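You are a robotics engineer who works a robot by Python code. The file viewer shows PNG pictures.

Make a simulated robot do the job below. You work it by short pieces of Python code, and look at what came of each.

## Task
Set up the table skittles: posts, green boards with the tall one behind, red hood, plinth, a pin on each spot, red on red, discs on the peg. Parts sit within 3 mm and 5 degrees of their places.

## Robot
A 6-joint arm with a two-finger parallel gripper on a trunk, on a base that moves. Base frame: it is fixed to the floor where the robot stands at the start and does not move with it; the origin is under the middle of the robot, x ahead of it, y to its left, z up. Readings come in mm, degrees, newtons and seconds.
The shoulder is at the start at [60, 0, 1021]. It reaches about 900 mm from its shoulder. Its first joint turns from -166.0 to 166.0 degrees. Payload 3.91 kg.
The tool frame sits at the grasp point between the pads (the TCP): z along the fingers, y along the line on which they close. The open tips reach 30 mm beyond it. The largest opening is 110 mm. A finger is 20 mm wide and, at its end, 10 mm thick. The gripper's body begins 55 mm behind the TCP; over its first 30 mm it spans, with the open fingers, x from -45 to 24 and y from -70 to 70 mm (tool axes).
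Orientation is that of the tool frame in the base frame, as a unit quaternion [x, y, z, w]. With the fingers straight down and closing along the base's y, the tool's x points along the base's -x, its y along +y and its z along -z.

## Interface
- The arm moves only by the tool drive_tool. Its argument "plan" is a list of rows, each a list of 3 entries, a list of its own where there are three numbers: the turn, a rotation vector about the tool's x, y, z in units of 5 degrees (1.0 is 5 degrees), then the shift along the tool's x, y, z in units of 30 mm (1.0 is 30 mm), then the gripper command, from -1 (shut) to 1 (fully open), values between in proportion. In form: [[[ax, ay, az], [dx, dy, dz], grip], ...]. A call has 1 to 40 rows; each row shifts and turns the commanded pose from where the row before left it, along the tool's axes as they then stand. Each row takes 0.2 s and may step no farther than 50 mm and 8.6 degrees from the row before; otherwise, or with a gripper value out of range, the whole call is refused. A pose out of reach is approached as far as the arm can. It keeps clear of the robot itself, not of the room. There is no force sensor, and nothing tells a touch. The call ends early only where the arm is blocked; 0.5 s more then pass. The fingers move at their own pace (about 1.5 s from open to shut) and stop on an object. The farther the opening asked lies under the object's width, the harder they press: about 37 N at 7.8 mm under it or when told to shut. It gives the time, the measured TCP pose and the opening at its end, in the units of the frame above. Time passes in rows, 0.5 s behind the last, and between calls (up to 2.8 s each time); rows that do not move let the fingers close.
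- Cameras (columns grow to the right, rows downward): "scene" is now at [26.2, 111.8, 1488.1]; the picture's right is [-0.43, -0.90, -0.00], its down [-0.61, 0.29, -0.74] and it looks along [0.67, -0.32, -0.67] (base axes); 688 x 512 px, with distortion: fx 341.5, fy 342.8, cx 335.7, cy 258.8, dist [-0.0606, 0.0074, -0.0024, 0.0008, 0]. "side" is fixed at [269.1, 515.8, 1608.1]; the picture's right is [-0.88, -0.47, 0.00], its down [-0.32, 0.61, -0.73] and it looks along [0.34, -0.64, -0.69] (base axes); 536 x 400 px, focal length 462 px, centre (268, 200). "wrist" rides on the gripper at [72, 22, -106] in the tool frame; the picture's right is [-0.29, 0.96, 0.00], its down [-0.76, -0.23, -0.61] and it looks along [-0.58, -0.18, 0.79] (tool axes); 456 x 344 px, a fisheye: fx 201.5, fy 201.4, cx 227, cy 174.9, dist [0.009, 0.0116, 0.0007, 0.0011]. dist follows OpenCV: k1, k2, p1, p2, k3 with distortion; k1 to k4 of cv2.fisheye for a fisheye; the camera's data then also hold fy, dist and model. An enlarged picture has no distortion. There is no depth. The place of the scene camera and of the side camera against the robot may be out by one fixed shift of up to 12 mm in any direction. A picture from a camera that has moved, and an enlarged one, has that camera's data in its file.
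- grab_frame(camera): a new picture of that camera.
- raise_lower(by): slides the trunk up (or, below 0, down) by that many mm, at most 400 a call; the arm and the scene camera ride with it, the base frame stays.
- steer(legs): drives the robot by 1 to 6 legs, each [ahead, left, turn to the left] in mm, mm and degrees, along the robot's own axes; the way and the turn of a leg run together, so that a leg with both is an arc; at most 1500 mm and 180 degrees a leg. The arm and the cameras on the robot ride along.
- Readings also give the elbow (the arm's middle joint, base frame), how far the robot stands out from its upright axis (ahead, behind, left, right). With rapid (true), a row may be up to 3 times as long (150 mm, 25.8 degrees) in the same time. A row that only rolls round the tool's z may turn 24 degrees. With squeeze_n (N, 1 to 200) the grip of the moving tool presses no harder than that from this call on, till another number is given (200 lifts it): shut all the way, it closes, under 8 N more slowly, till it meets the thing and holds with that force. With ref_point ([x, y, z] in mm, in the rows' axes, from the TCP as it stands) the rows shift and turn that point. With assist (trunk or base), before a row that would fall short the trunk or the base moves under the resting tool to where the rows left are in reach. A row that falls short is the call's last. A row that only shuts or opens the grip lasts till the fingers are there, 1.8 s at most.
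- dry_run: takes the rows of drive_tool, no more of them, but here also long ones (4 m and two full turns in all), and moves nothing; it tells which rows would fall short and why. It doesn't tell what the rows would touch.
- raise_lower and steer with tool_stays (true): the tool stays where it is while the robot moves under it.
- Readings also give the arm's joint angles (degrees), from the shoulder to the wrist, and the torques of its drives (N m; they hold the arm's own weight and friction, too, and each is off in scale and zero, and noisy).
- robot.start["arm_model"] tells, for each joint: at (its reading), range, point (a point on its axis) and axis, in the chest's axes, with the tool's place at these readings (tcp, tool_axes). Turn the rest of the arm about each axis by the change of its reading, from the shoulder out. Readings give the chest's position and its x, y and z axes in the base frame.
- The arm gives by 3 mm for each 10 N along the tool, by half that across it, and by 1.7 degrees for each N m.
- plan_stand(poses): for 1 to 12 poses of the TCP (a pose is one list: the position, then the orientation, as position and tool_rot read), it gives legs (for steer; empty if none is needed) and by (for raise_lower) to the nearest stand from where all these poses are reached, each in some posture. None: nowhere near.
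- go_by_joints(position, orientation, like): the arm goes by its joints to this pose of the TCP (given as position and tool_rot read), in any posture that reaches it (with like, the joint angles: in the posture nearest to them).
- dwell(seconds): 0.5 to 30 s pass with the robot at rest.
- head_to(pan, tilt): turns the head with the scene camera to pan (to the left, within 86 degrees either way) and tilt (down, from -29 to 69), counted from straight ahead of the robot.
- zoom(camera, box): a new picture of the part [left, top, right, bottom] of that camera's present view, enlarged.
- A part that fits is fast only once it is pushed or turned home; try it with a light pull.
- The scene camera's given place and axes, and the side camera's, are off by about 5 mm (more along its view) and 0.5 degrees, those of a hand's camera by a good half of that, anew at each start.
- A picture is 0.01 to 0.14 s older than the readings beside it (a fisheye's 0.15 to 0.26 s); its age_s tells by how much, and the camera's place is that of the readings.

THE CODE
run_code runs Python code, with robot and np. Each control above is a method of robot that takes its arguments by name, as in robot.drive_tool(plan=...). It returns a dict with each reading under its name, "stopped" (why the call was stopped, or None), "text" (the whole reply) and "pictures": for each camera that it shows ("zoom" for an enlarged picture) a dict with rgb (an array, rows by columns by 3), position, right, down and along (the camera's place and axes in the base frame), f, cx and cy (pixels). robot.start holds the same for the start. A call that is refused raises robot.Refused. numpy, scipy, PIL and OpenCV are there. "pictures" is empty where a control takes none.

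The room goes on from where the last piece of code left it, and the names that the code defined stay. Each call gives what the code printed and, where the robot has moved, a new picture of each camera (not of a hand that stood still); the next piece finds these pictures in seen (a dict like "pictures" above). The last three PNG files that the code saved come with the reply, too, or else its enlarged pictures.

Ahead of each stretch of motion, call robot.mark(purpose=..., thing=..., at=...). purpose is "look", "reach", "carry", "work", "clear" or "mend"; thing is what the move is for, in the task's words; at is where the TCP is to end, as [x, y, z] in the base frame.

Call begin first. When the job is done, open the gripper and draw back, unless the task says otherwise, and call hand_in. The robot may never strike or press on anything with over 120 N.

Request:
begin()

```text
The code runs in /workdir/runs/start0.
time: 0.0
position: [252.5, -358.7, 1043.4]
tool_rot: [0.0, 1.0, 0.0, 0.001]
gripper_width: 110.1
joint angles: [61.7, 19.5, 0.0, 87.1, 0.0, 73.4, -61.7]
joint torques: [0.12, -9.7, -0.44, -5.56, -0.04, 0.03, -0.06]
elbow: [104.2, -79.5, 1371.9]
trunk travel left (down, up): [-461.0, 129.0]
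robot x, y, heading: [0.2, 0.1, 0.5]
stands out: [305.0, 296.0, 296.0, 428.0]
chest position: [-0.1, -1.0, 1021.0]
chest axes: [[1.0, 0.0, -0.0001], [0.0, 1.0, 0.0003], [0.0001, -0.0003, 1.0]]
head pan, tilt: [-25.2, 42.0]
at 0 s; pictures: scene, wrist, side
```

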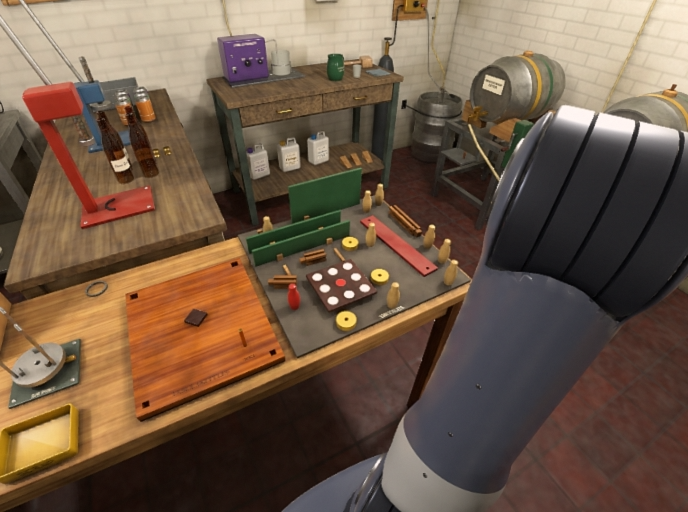

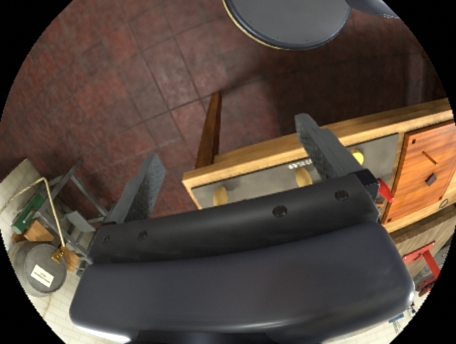

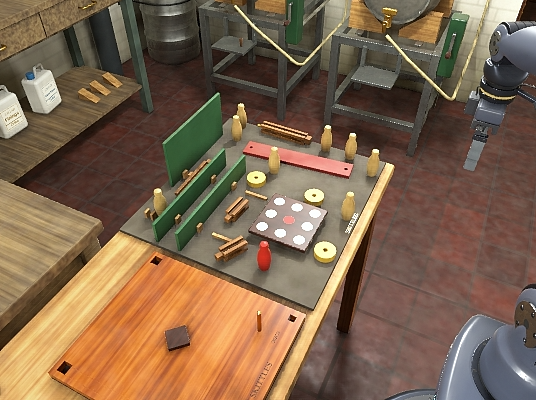

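```python
import json
for k,v in robot.start.items():
    if k not in('pictures','text'): print(k, v)
for k,v in robot.start['pictures'].items():
    print(k,{a:b for a,b in v.items() if a!='rgb'})
from PIL import Image
z=robot.zoom(camera='scene',box=[230,160,480,360]); print({a:b for a,b in z['pictures']['zoom'].items() if a!='rgb'}, z['pictures']['zoom']['rgb'].shape)
z=robot.zoom(camera='scene',box=[110,240,310,430])
z=robot.zoom(camera='side',box=[110,80,400,310])
```

```text
stopped None
time 0.0
position [252.5, -358.7, 1043.4]
tool_rot [0.0, 1.0, 0.0, 0.001]
gripper_width 110.1
joint angles [61.7, 19.5, 0.0, 87.1, 0.0, 73.4, -61.7]
joint torques [0.12, -9.7, -0.44, -5.56, -0.04, 0.03, -0.06]
elbow [104.2, -79.5, 1371.9]
trunk travel left (down, up) [-461.0, 129.0]
robot x, y, heading [0.2, 0.1, 0.5]
stands out [305.0, 296.0, 296.0, 428.0]
chest position [-0.1, -1.0, 1021.0]
chest axes [[1.0, 0.0, -0.0001], [0.0, 1.0, 0.0003], [0.0001, -0.0003, 1.0]]
head pan, tilt [-25.2, 42.0]
arm_model {'at': [61.74, 19.49, 0.0, 87.12, -0.01, 73.39, -61.74], 'range': [[-164.0, 164.0], [-84.0, 118.0], [0.0, 0.0], [2.0, 152.0], [-164.0, 164.0], [-115.0, 115.0], [-172.0, 172.0]], 'point': [[59.9, 0.2, -165.5], [59.9, 0.3, 0.2], [77.1, -31.8, 103.1], [104.0, -81.7, 353.4], [148.7, -164.9, 293.9], [252.4, -357.7, 228.7], [252.4, -357.8, 158.7]], 'axis': [[0.0001, -0.0003, -1.0], [0.8808, 0.4735, 0.0], [0.0, 0.0, 0.0], [0.8808, 0.4735, 0.0], [0.4538, -0.8441, -0.2856], [0.8808, 0.4735, -0.0001], [0.0, -0.0004, -1.0]], 'slides': [False, False, False, False, False, False, False], 'tcp': [252.4, -357.8, 23.7], 'tool_axes': [[-1.0, 0.0, 0.0], [0.0, 1.0, -0.0004], [0.0, -0.0004, -1.0]]}
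scene {'position': array([  26.2,  111.8, 1488.1]), 'right': array([-4.261e-01, -9.047e-01, -2.000e-04]), 'down': array([-0.6054,  0.2853, -0.743 ]), 'along': array([ 0.6722, -0.3165, -0.6693]), 'f': 341.5, 'cx': 335.7, 'cy': 258.8, 'fy': 342.8, 'dist': array([-0.0606,  0.0074, -0.0024,  0.0008,  0.    ]), 'model': 'radial', 'age_s': 0.022}
wrist {'position': array([ 180.4, -337.3, 1149.8]), 'right': array([ 2.901e-01,  9.570e-01, -8.000e-04]), 'down': array([ 0.76  , -0.2298,  0.6079]), 'along': array([ 0.5817, -0.1769, -0.794 ]), 'f': 201.5, 'cx': 227.0, 'cy': 174.9, 'fy': 201.4, 'dist': array([0.009 , 0.0116, 0.0007, 0.0011]), 'model': 'fisheye', 'age_s': 0.251}
side {'position': array([ 269.1,  515.8, 1608.1]), 'right': array([-0.8817, -0.4719,  0.    ]), 'down': array([-0.3239,  0.6051, -0.7273]), 'along': array([ 0.3432, -0.6412, -0.6864]), 'f': 462.4, 'cx': 268.0, 'cy': 200.0, 'age_s': 0.045}
{'position': array([  26.2,  111.8, 1488.1]), 'right': array([-4.261e-01, -9.047e-01, -2.000e-04]), 'down': array([-0.6054,  0.2853, -0.743 ]), 'along': array([ 0.6722, -0.3165, -0.6693]), 'f': 860.0, 'cx': 294.0, 'cy': 250.7, 'age_s': 0.022} (510, 688, 3)
at 0 s; pictures: 002_zoom.png, 003_zoom.png, 004_zoom.png
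```

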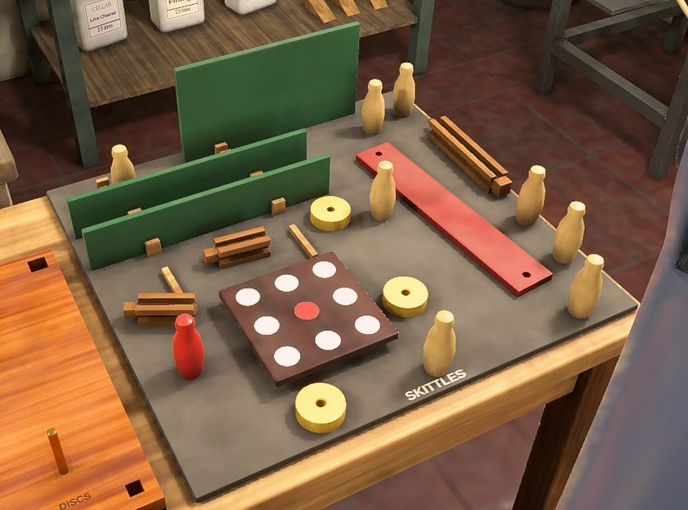

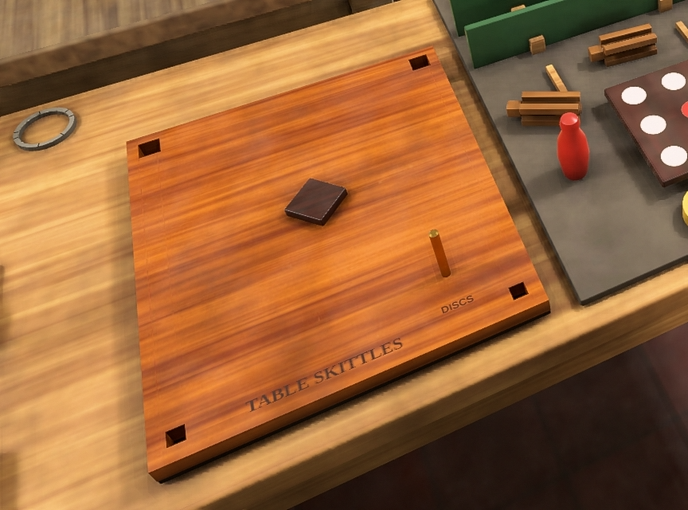

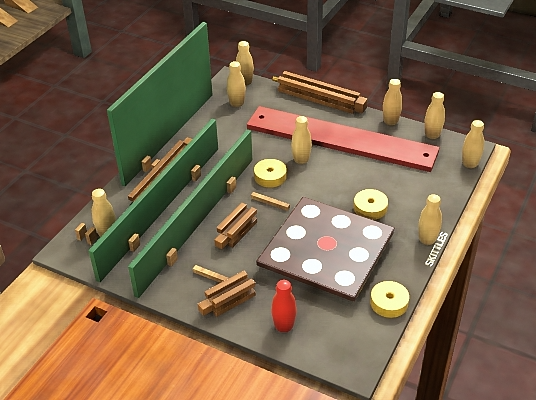

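```python
z=robot.zoom(camera='scene',box=[250,225,350,300])
z=robot.zoom(camera='scene',box=[355,180,455,255])
z=robot.zoom(camera='scene',box=[235,185,345,267])
```

```text
at 0 s; pictures: 005_zoom.png, 006_zoom.png, 007_zoom.png
```

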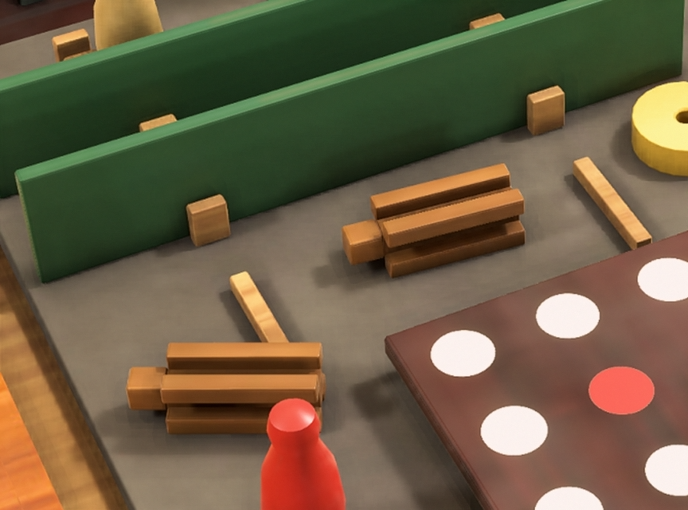

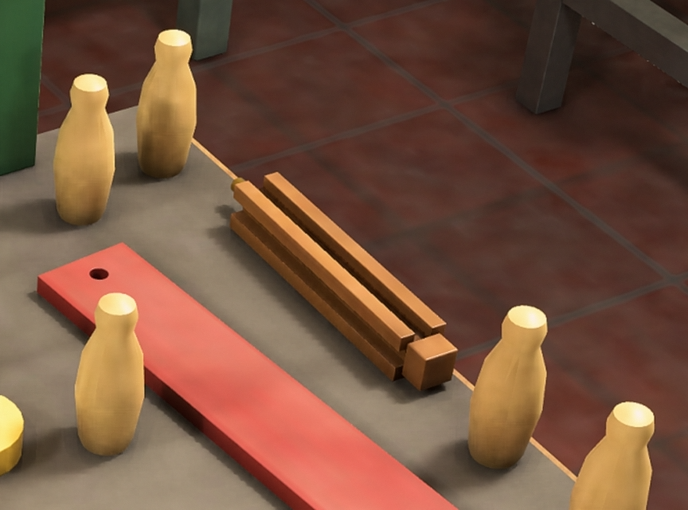

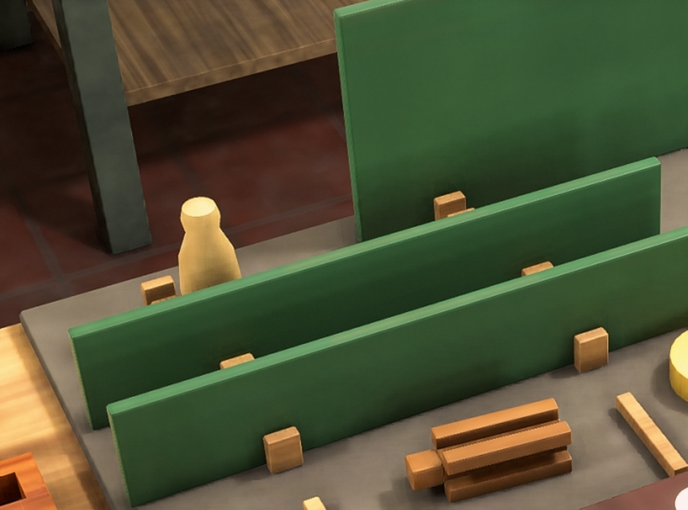

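```python
z=robot.zoom(camera='side',box=[195,190,285,270])
z=robot.zoom(camera='side',box=[235,100,335,175])
z=robot.zoom(camera='side',box=[130,140,250,245])
```

```text
at 0 s; pictures: 008_zoom.png, 009_zoom.png, 010_zoom.png
```

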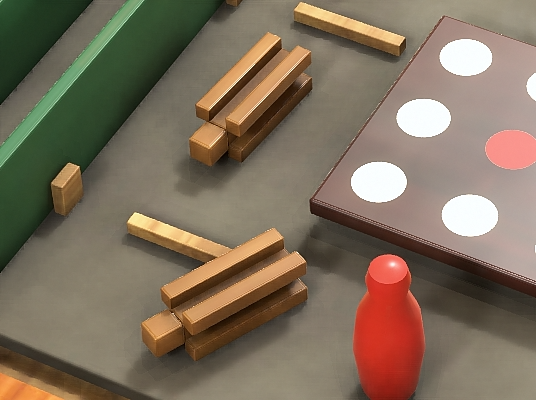

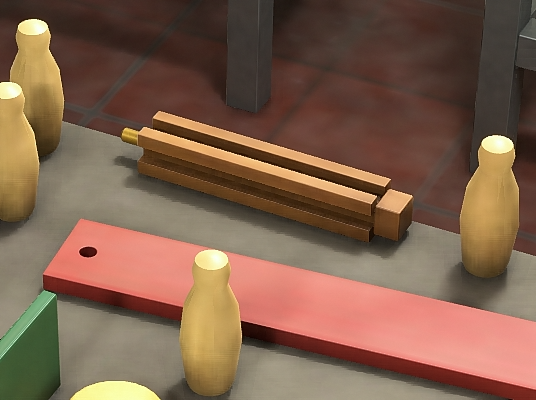

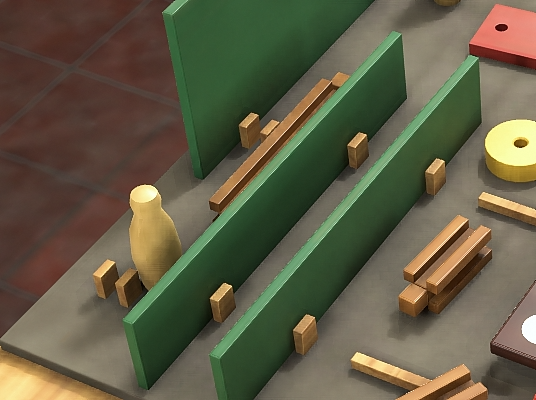

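```python
import cv2, os, pickle
from scipy.spatial.transform import Rotation as Rot
from scipy.optimize import least_squares
np.set_printoptions(precision=2,suppress=True,linewidth=160)
def camR(p):
    R=np.array([p['right'],p['down'],p['along']],float).T
    u,s,vt=np.linalg.svd(R); return u@vt
def proj(p,X):
    X=np.atleast_2d(np.array(X,float)); c=(X-p['position'])@camR(p)
    x=c[:,0]/c[:,2]; y=c[:,1]/c[:,2]; m=p.get('model')
    if m=='radial':
        k1,k2,p1,p2,k3=p['dist']; r2=x*x+y*y; d=1+k1*r2+k2*r2**2+k3*r2**3
        x,y=x*d+2*p1*x*y+p2*(r2+2*x*x), y*d+p1*(r2+2*y*y)+2*p2*x*y
    elif m=='fisheye':
        r=np.hypot(c[:,0],c[:,1]); th=np.arctan2(r,c[:,2]); k=p['dist']
        td=th*(1+k[0]*th**2+k[1]*th**4+k[2]*th**6+k[3]*th**8)
        x=c[:,0]/np.maximum(r,1e-9)*td; y=c[:,1]/np.maximum(r,1e-9)*td
    return np.c_[p['f']*x+p['cx'],p.get('fy',p['f'])*y+p['cy']]
def ray(p,uv):
    uv=np.atleast_2d(np.array(uv,float)); m=p.get('model')
    K=np.array([[p['f'],0,p['cx']],[0,p.get('fy',p['f']),p['cy']],[0,0,1]])
    if m=='radial':
        n=cv2.undistortPoints(uv[:,None,:],K,np.array(p['dist'])).reshape(-1,2); d=np.c_[n,np.ones(len(n))]
    elif m=='fisheye':
        x=(uv[:,0]-K[0,2])/K[0,0]; y=(uv[:,1]-K[1,2])/K[1,1]; td=np.hypot(x,y); th=td.copy(); k=p['dist']
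        for i in range(20): th=td/(1+k[0]*th**2+k[1]*th**4+k[2]*th**6+k[3]*th**8)
        s=np.sin(th)/np.maximum(td,1e-9); d=np.c_[x*s,y*s,np.cos(th)]
    else:
        d=np.c_[(uv[:,0]-K[0,2])/K[0,0],(uv[:,1]-K[1,2])/K[1,1],np.ones(len(uv))]
    d=d@camR(p).T; return d/np.linalg.norm(d,axis=1)[:,None]
def onz(p,uv,z):
    d=ray(p,uv); o=np.array(p['position']); t=(z-o[2])/d[:,2]; return o+d*t[:,None]
def tri(obs):
    A=np.zeros((3,3)); b=np.zeros(3); L=[]
    for p,uv in obs:
        d=ray(p,uv)[0]; M=np.eye(3)-np.outer(d,d); A+=M; b+=M@p['position']; L.append((M,p['position']))
    X=np.linalg.solve(A,b); return X,[round(float(np.linalg.norm(M@(X-o))),2) for M,o in L]
def meta(p): return {a:b for a,b in p.items() if a!='rgb'}
def zoom(cam,box): return robot.zoom(camera=cam,box=[float(b) for b in box])['pictures']['zoom']
for b in ([250,225,350,300],[250,225,364,310],[100,100,150,200]):
    p=zoom('scene',b); print(meta(p),p['rgb'].shape)
p=zoom('side',[195,190,285,257]); print(meta(p),p['rgb'].shape)
p=zoom('wrist',[195,100,295,175]); print(meta(p),p['rgb'].shape)
print(os.getcwd(),os.listdir('.'))
```

```text
{'position': array([  26.2,  111.8, 1488.1]), 'right': array([-0.43, -0.9 , -0.  ]), 'down': array([-0.61,  0.29, -0.74]), 'along': array([ 0.67, -0.32, -0.67]), 'f': 2318.0, 'cx': 588.0, 'cy': 229.2, 'age_s': 0.022} (510, 688, 3)
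{'position': array([  26.2,  111.8, 1488.1]), 'right': array([-0.43, -0.9 , -0.  ]), 'down': array([-0.61,  0.29, -0.74]), 'along': array([ 0.67, -0.32, -0.67]), 'f': 2043.7, 'cx': 517.3, 'cy': 202.0, 'age_s': 0.022} (510, 688, 3)
{'position': array([  26.2,  111.8, 1488.1]), 'right': array([-0.43, -0.9 , -0.  ]), 'down': array([-0.61,  0.29, -0.74]), 'along': array([ 0.67, -0.32, -0.67]), 'f': 1662.7, 'cx': 1403.6, 'cy': 799.1, 'age_s': 0.022} (510, 688, 3)
{'position': array([ 269.1,  515.8, 1608.1]), 'right': array([-0.88, -0.47,  0.  ]), 'down': array([-0.32,  0.61, -0.73]), 'along': array([ 0.34, -0.64, -0.69]), 'f': 2753.7, 'cx': 434.8, 'cy': 60.0, 'age_s': 0.045} (400, 536, 3)
{'position': array([ 180.4, -337.3, 1149.8]), 'right': array([ 0.29,  0.96, -0.  ]), 'down': array([ 0.76, -0.23,  0.61]), 'along': array([ 0.58, -0.18, -0.79]), 'f': 851.6, 'cx': 142.7, 'cy': 400.1, 'age_s': 0.251} (456, 456, 3)
/workdir/runs/start0 ['now.json', '.link', '.new', '.mark', '.shown', 'printed.txt', 'pics']
at 0 s; pictures: 013_zoom.png, 014_zoom.png, 015_zoom.png
```

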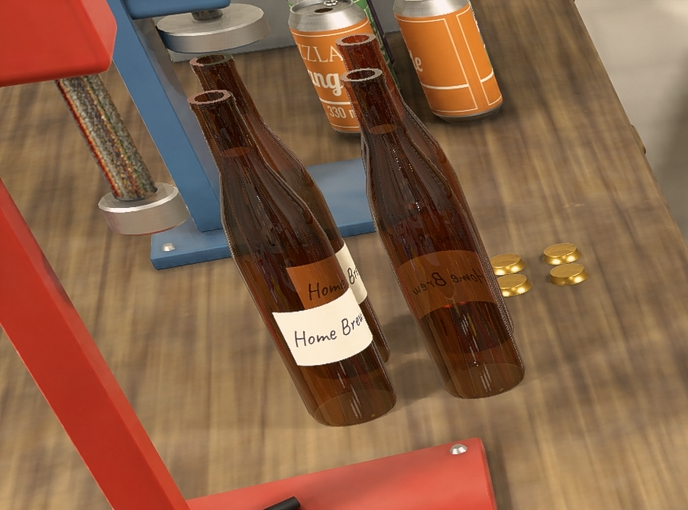

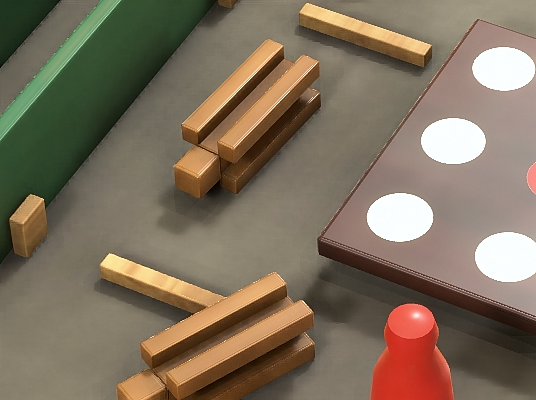

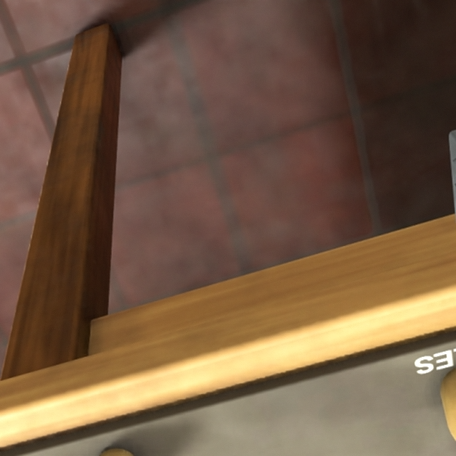

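```python
def mosaic(cam,box,scale=6.0,tile=None):
    base=robot.grab_frame(camera=cam)['pictures'][cam]
    H,W=base['rgb'].shape[:2]; tw,th=W/scale,H/scale
    if cam=='wrist': tw=th=min(tw,th)*1.3
    f=base['f']*scale
    R=camR(base)
    pts=[(u,v) for u in np.linspace(box[0],box[2],9) for v in np.linspace(box[1],box[3],9)]
    c=ray(base,pts)@R; n=c[:,:2]/c[:,2:]
    lo=n.min(0); hi=n.max(0)
    w,h=((hi-lo)*f).astype(int); cx,cy=-lo*f
    acc=np.zeros((h,w,3),np.float32); ws=np.zeros((h,w),np.float32)
    nx=int(np.ceil((box[2]-box[0]-tw)/(tw*0.8)))+1; ny=int(np.ceil((box[3]-box[1]-th)/(th*0.8)))+1
    for x in np.linspace(box[0],max(box[0],box[2]-tw),max(nx,1)):
        for y in np.linspace(box[1],max(box[1],box[3]-th),max(ny,1)):
            p=zoom(cam,[x,y,x+tw,y+th]); s=f/p['f']
            assert np.allclose(p['along'],base['along'],atol=2e-3)
            M=np.array([[s,0,cx-s*p['cx']],[0,s,cy-s*p['cy']]])
            hh,ww=p['rgb'].shape[:2]
            wt=np.outer(np.minimum(np.arange(hh)+1,hh-np.arange(hh)),np.minimum(np.arange(ww)+1,ww-np.arange(ww))).astype(np.float32)**2
            im=cv2.warpAffine(p['rgb'].astype(np.float32),M,(w,h),flags=cv2.INTER_CUBIC,borderMode=cv2.BORDER_REPLICATE)
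            wt=cv2.warpAffine(wt,M,(w,h))
            acc+=im*wt[...,None]; ws+=wt
    out=dict(position=np.array(base['position']),right=base['right'],down=base['down'],along=base['along'],f=f,cx=cx,cy=cy)
    out['rgb']=np.clip(acc/np.maximum(ws,1e-6)[...,None],0,255).astype(np.uint8)
    return out
def save(name,img): Image.fromarray(np.ascontiguousarray(img)).save(name)
SC0=mosaic('scene',[110,160,485,430]); SD0=mosaic('side',[40,85,400,400])
print(SC0['rgb'].shape,SD0['rgb'].shape,meta(SC0),meta(SD0))
save('sc0.png',SC0['rgb']); save('sd0.png',SD0['rgb'])
```

```text
(1682, 2340, 3) (1889, 2160, 3) {'position': array([  26.2,  111.8, 1488.1]), 'right': array([-0.43, -0.9 , -0.  ]), 'down': array([-0.61,  0.29, -0.74]), 'along': array([ 0.67, -0.32, -0.67]), 'f': 2049.0, 'cx': np.float64(1419.5919704553255), 'cy': np.float64(606.5992341228633)} {'position': array([ 269.1,  515.8, 1608.1]), 'right': array([-0.88, -0.47,  0.  ]), 'down': array([-0.32,  0.61, -0.73]), 'along': array([ 0.34, -0.64, -0.69]), 'f': 2774.3999999999996, 'cx': np.float64(1368.0000000000011), 'cy': np.float64(689.9999999999989)}
at 0 s; pictures: none, as the robot has not moved
```

View /workdir/runs/start0/sc0.png

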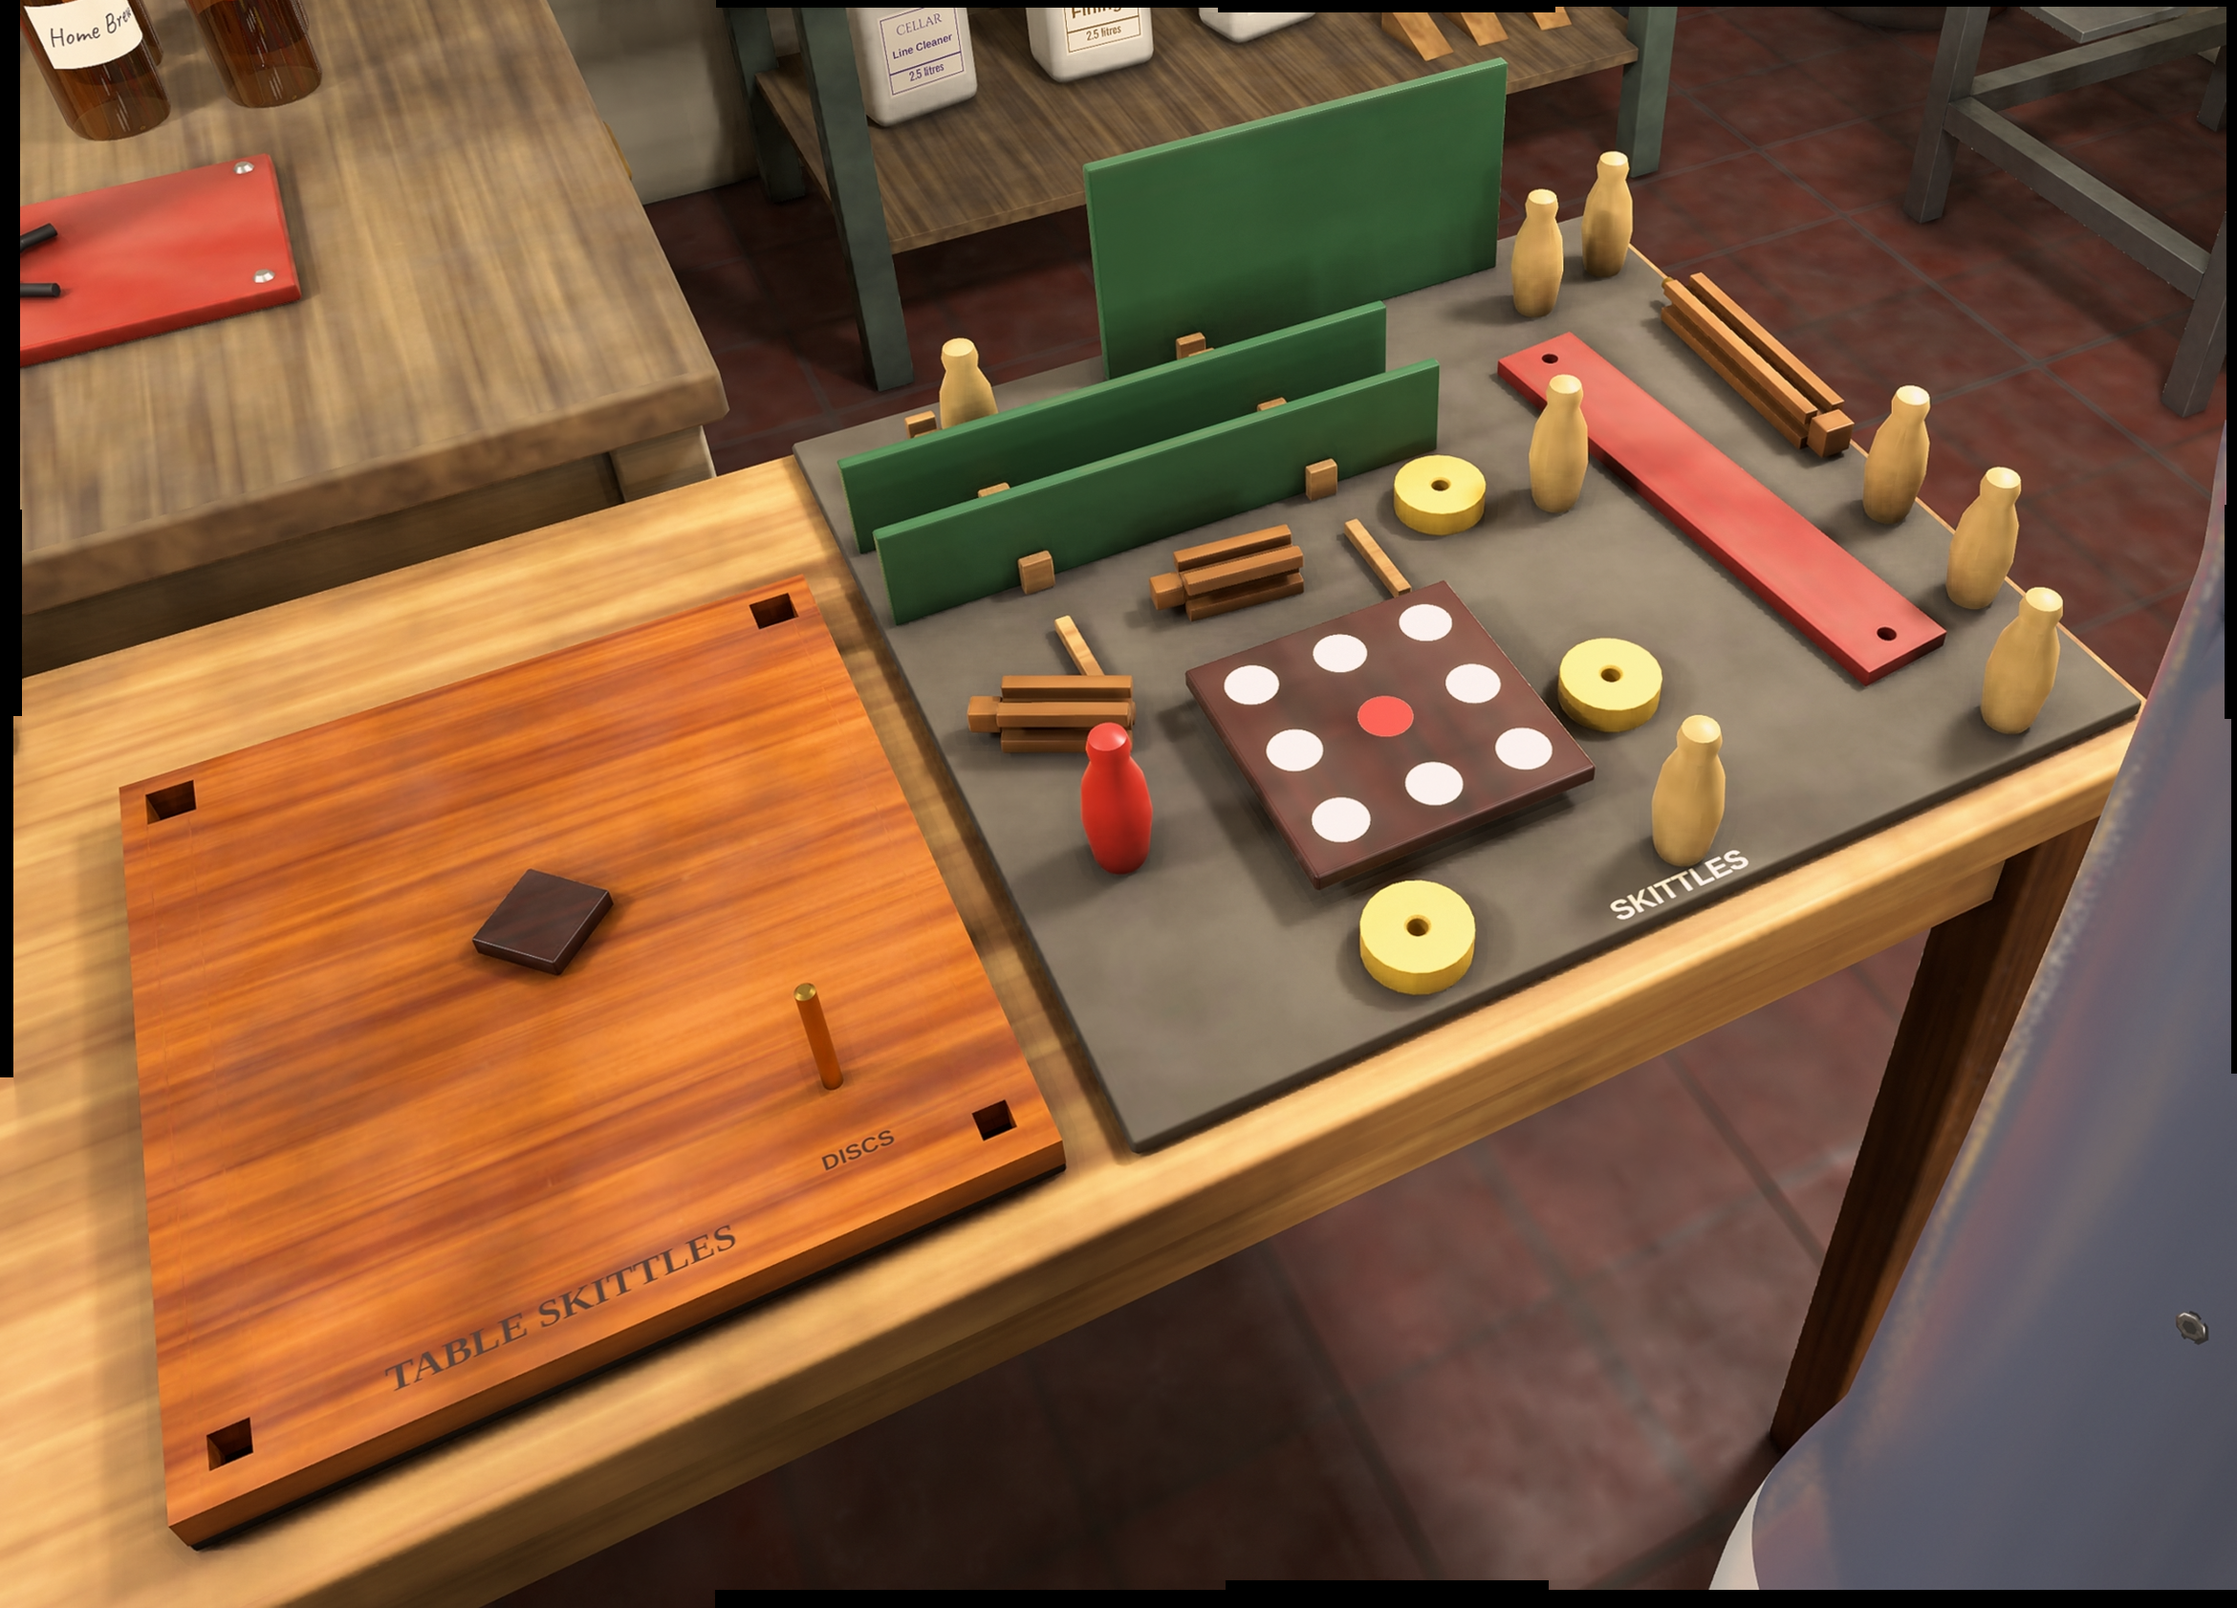

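View /workdir/runs/start0/sd0.png

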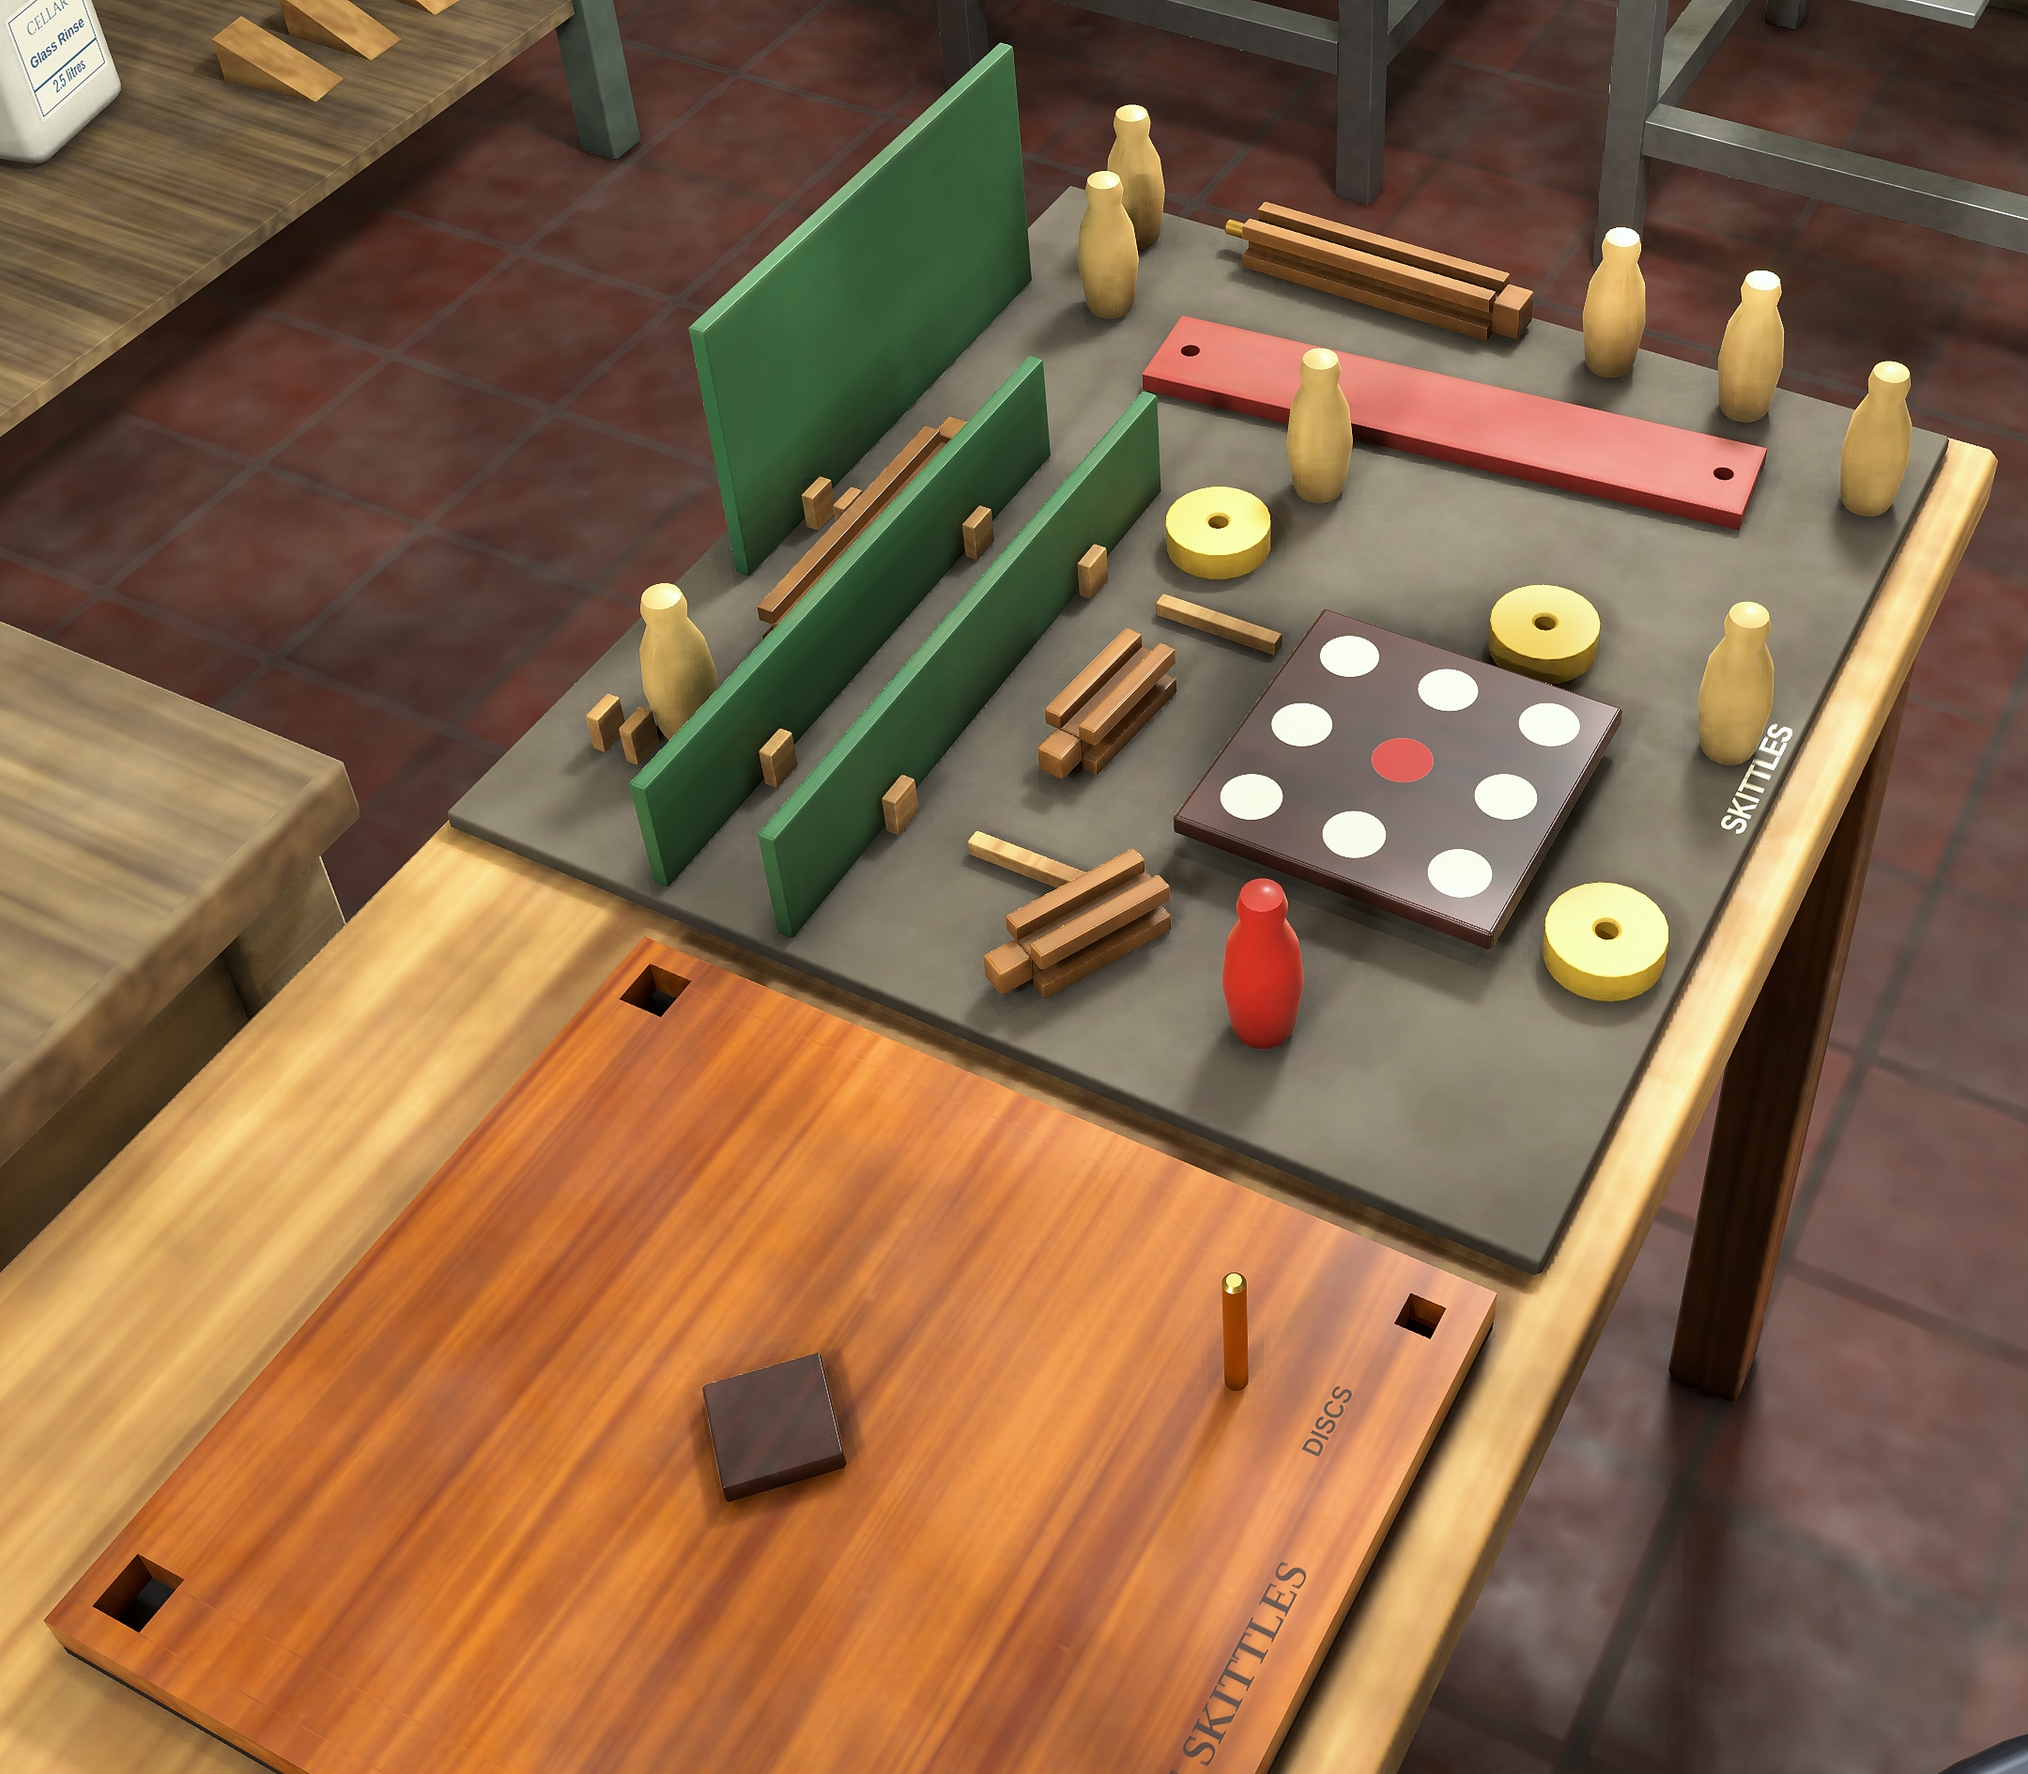

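```python
ksc=2340/2268; ksd=2160/2049
C={ 's00':((1269,693),(1264,804)),'s01':((1358,661),(1315,731)),'s02':((1445,631),(1363,662)),
 's10':((1312,760),(1368,842)),'s11':((1404,725),(1417,767)),'s12':((1493,692),(1463,696)),
 's20':((1359,830),(1475,881)),'s21':((1453,793),(1521,804)),'s22':((1545,758),(1565,731)),
 'hoodF':((1571,363),(1202,354)),'hoodN':((1913,642),(1741,478)),
 'd1':((1460,491),(1231,526)),'d2':((1633,683),(1561,628)),'d3':((1437,938),(1624,938)),
 'peg':((817,1004),(1246,1295)),
 'BRa':((760,613),(626,1011)),'BRb':((797,601),(659,974)),'BRc':((809,625),(698,990)),'BRd':((771,638),(666,1027)),
 'BLa':((147,805),(94,1621)),'BLb':((196,790),(140,1570)),'BLc':((199,820),(186,1595)),'BLd':((151,836),(141,1648)),
 'FRa':((985,1128),(1409,1343)),'FRb':((1020,1115),(1426,1306)),'FRc':((1031,1143),(1461,1316)),'FRd':((996,1157),(1445,1352)),
 'bBR':((815,584),(655,947)),'bBL':((121,798),(45,1637)),'bFR':((1078,1157),(1512,1306)),
 'dia_a':((538,881),(710,1402)),'dia_b':((618,903),(828,1367)),'dia_c':((565,977),(853,1468)),'dia_d':((479,953),(733,1502)),
 'matBL':((805,453),(453,824)),
 'pinR':((1124,745),(1274,904)),'pin1':((972,352),(670,603)),'pin2':((1563,199),(1115,181)),'pin3':((1636,160),(1143,114)),
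 'pin4':((1586,388),(1334,361)),'pin5':((1938,400),(1639,239)),'pin6':((2030,484),(1781,283)),'pin7':((2071,607),(1910,375)),'pin8':((1724,738),(1767,621)),
 'tallL':((1102,170),(703,333)),'tallR':((1524,62),(1016,47)),
 'b2L':((853,470),(645,793)),'b2R':((1401,308),(1046,363)),'b1L':((889,543),(775,845)),'b1R':((1455,367),(1161,399)),
}
C={k:((np.array(a)+.5)*ksc-.5,(np.array(b)+.5)*ksd-.5) for k,(a,b) in C.items()}
for k,(a,b) in C.items(): print(k,*tri([(SC0,a),(SD0,b)]))
```

```text
s00 [ 622.26 -114.5   848.04] [2.55, 2.55]
s01 [ 622.99 -159.34  849.15] [2.5, 2.5]
s02 [ 624.18 -204.84  849.13] [2.29, 2.29]
s10 [ 576.36 -115.6   847.95] [2.33, 2.33]
s11 [ 577.28 -160.77  848.96] [2.5, 2.5]
s12 [ 578.38 -206.06  849.45] [2.47, 2.47]
s20 [ 530.82 -117.16  847.86] [2.51, 2.51]
s21 [ 531.99 -162.28  848.55] [2.57, 2.57]
s22 [ 533.17 -208.05  848.6 ] [2.52, 2.52]
hoodF [ 795.86 -369.52  840.76] [2.68, 2.68]
hoodN [ 531.89 -405.81  839.4 ] [2.71, 2.71]
d1 [ 719.29 -261.31  843.5 ] [2.51, 2.51]
d2 [ 562.23 -270.55  842.35] [2.53, 2.53]
d3 [ 470.92 -124.3   840.01] [2.63, 2.63]
peg [504.78 111.58 891.6 ] [2.34, 2.34]
BRa [786.77  82.35 837.23] [2.75, 2.75]
BRb [784.83  64.25 840.07] [2.39, 2.39]
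BRc [768.04  62.67 838.16] [2.11, 2.11]
BRd [769.21  81.07 835.87] [2.23, 2.23]
BLa [777.99 350.42 837.53] [1.77, 1.77]
BLb [778.83 331.18 836.89] [2.08, 2.08]
BLc [760.09 330.55 836.41] [1.82, 1.82]
BLd [759.7  349.62 835.89] [1.69, 1.69]
FRa [467.45  68.15 832.91] [3.51, 3.51]
FRb [467.71  53.91 833.75] [2.48, 2.48]
FRc [454.48  53.39 834.95] [1.5, 1.5]
FRd [453.96  67.44 834.36] [2.27, 2.27]
bBR [795.77  53.26 838.11] [2.31, 2.31]
bBL [787.89 360.98 836.87] [1.94, 1.94]
bFR [442.01  39.62 832.66] [2.28, 2.28]
dia_a [655.42 201.9  842.62] [2.43, 2.43]
dia_b [628.55 173.6  843.52] [2.33, 2.33]
dia_c [600.76 199.2  841.89] [2.26, 2.26]
dia_d [625.88 228.12 844.43] [1.87, 1.87]
matBL [918.11  32.08 825.18] [2.49, 2.49]
pinR [572.28 -31.37 898.7 ] [2.72, 2.72]
pin1 [858.99 -53.95 903.07] [2.52, 2.52]
pin2 [ 855.34 -393.04  907.06] [2.34, 2.34]
pin3 [ 874.03 -451.11  907.34] [2.59, 2.59]
pin4 [ 697.27 -317.66  905.62] [2.38, 2.38]
pin5 [ 614.4  -467.07  906.76] [2.31, 2.31]
pin6 [ 543.71 -466.01  906.22] [2.42, 2.42]
pin7 [ 469.6  -428.61  905.15] [2.34, 2.34]
pin8 [ 469.15 -251.95  902.12] [2.67, 2.67]
tallL [ 899.33 -143.4   963.9 ] [2.43, 2.43]
tallR [ 906.05 -392.39  966.34] [2.51, 2.51]
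b2L [816.23  21.17 883.55] [2.36, 2.36]
b2R [ 823.72 -277.73  886.54] [2.75, 2.75]
b1L [756.93  19.24 882.6 ] [2.09, 2.09]
b1R [ 764.83 -280.27  885.58] [2.6, 2.6]
at 0 s; pictures: none, as the robot has not moved
```

```python
C2={'p00':((1203,685),(1187,826)),'p02':((1466,589),(1339,616)),'p22':((1616,778),(1638,717)),'p20':((1336,890),(1507,945))}
for k,(a,b) in C2.items():
    C[k]=((np.array(a)+.5)*ksc-.5,(np.array(b)+.5)*ksd-.5); print(k,*tri([(SC0,C[k][0]),(SD0,C[k][1])]))
def crop(p,box,s=2,gamma=1.0):
    x0,y0,x1,y1=[int(b) for b in box]
    im=cv2.resize(p['rgb'][y0:y1,x0:x1],None,fx=s,fy=s,interpolation=cv2.INTER_CUBIC)
    if gamma!=1: im=(255*(im/255.)**gamma).astype(np.uint8)
    q=dict(p); q['rgb']=im; q['f']=p['f']*s; q['cx']=(p['cx']-x0+.5)*s-.5; q['cy']=(p['cy']-y0+.5)*s-.5
    return q
save('a.png',crop(SC0,[1180,560,1720,1000],2,0.55)['rgb'])
save('b.png',crop(SD0,[1200,620,1780,1080],2,0.55)['rgb'])
G=mosaic('side',[440,10,536,180],4); save('c.png',(255*(G['rgb']/255.)**0.6).astype(np.uint8))
```

```text
p00 [643.95 -91.04 844.99] [1.53, 1.53]
p02 [ 647.5  -227.77  847.25] [2.69, 2.69]
p22 [ 510.36 -230.69  847.61] [2.56, 2.56]
p20 [507.21 -95.73 845.33] [2.59, 2.59]
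Traceback (most recent call last):
  File "code7", line 13, in <module>
    G=mosaic('side',[440,10,536,180],4); save('c.png',(255*(G['rgb']/255.)**0.6).astype(np.uint8))
  File "code5", line 16, in mosaic
    p=zoom(cam,[x,y,x+tw,y+th]); s=f/p['f']
  File "code4", line 40, in zoom
    def zoom(cam,box): return robot.zoom(camera=cam,box=[float(b) for b in box])['pictures']['zoom']
                              ~~~~~~~~~~^^^^^^^^^^^^^^^^^^^^^^^^^^^^^^^^^^^^^^^^
Refused: 574.0 is not a number from 0 to 536
at 0 s; pictures: a.png, b.png
```

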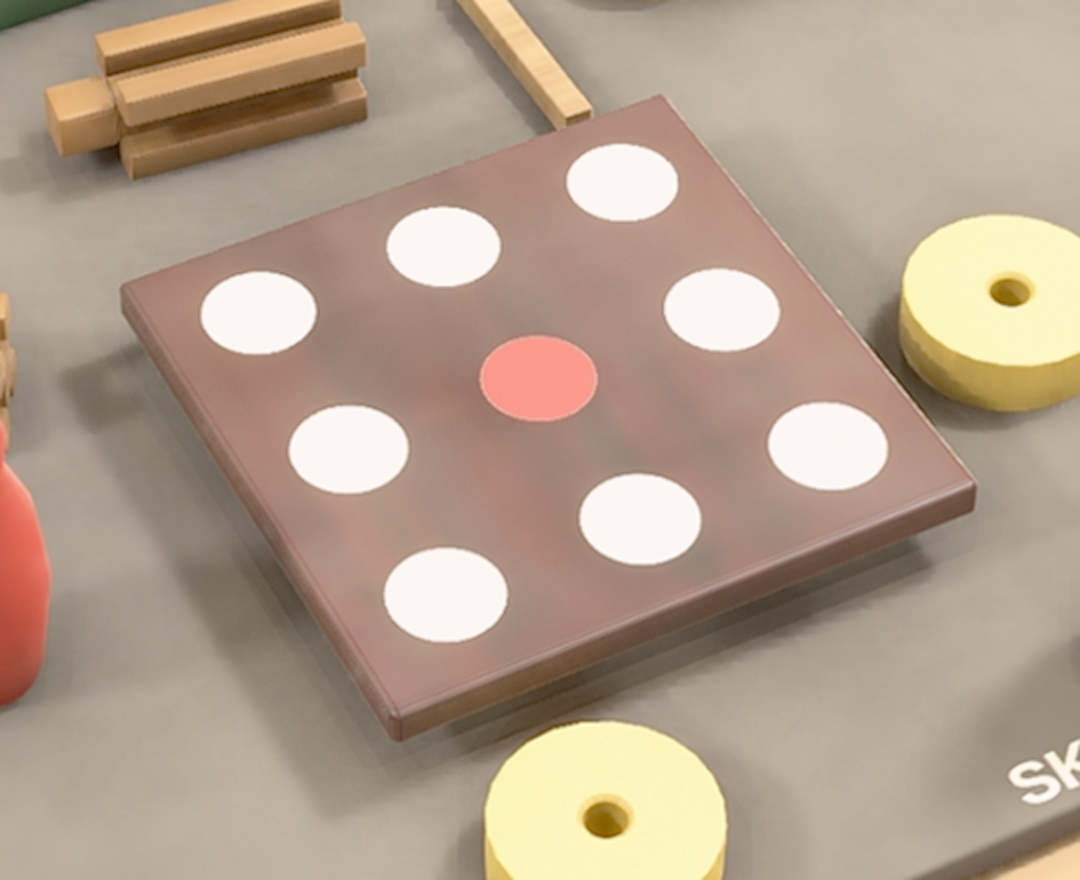

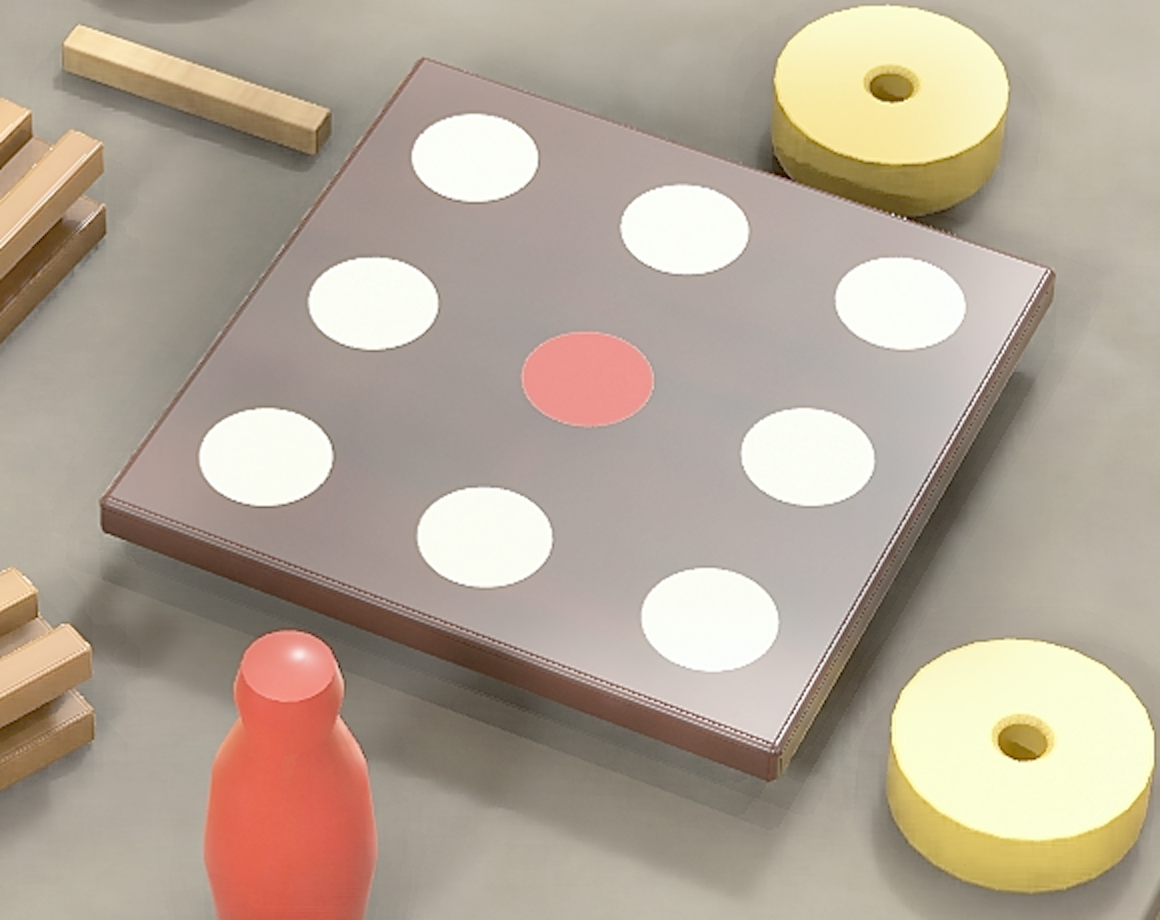

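```python
G=zoom('side',[420,70,536,180]); save('c.png',cv2.resize((255*(G['rgb']/255.)**0.6).astype(np.uint8),None,fx=2,fy=2,interpolation=cv2.INTER_CUBIC))
G2=zoom('side',[400,0,536,200]); save('b.png',cv2.resize((255*(G2['rgb']/255.)**0.6).astype(np.uint8),None,fx=2,fy=2,interpolation=cv2.INTER_CUBIC))
W0=robot.grab_frame(camera='wrist')['pictures']['wrist']
save('a.png',cv2.resize((255*(W0['rgb']/255.)**0.7).astype(np.uint8),None,fx=3,fy=3,interpolation=cv2.INTER_CUBIC))
print(robot.start['text'] if 'text' in robot.start else '')
```

```text
time: 0.0
position: [252.5, -358.7, 1043.4]
tool_rot: [0.0, 1.0, 0.0, 0.001]
gripper_width: 110.1
joint angles: [61.7, 19.5, 0.0, 87.1, 0.0, 73.4, -61.7]
joint torques: [0.12, -9.7, -0.44, -5.56, -0.04, 0.03, -0.06]
elbow: [104.2, -79.5, 1371.9]
trunk travel left (down, up): [-461.0, 129.0]
robot x, y, heading: [0.2, 0.1, 0.5]
stands out: [305.0, 296.0, 296.0, 428.0]
chest position: [-0.1, -1.0, 1021.0]
chest axes: [[1.0, 0.0, -0.0001], [0.0, 1.0, 0.0003], [0.0001, -0.0003, 1.0]]
head pan, tilt: [-25.2, 42.0]
at 0 s; pictures: c.png, b.png, a.png
```

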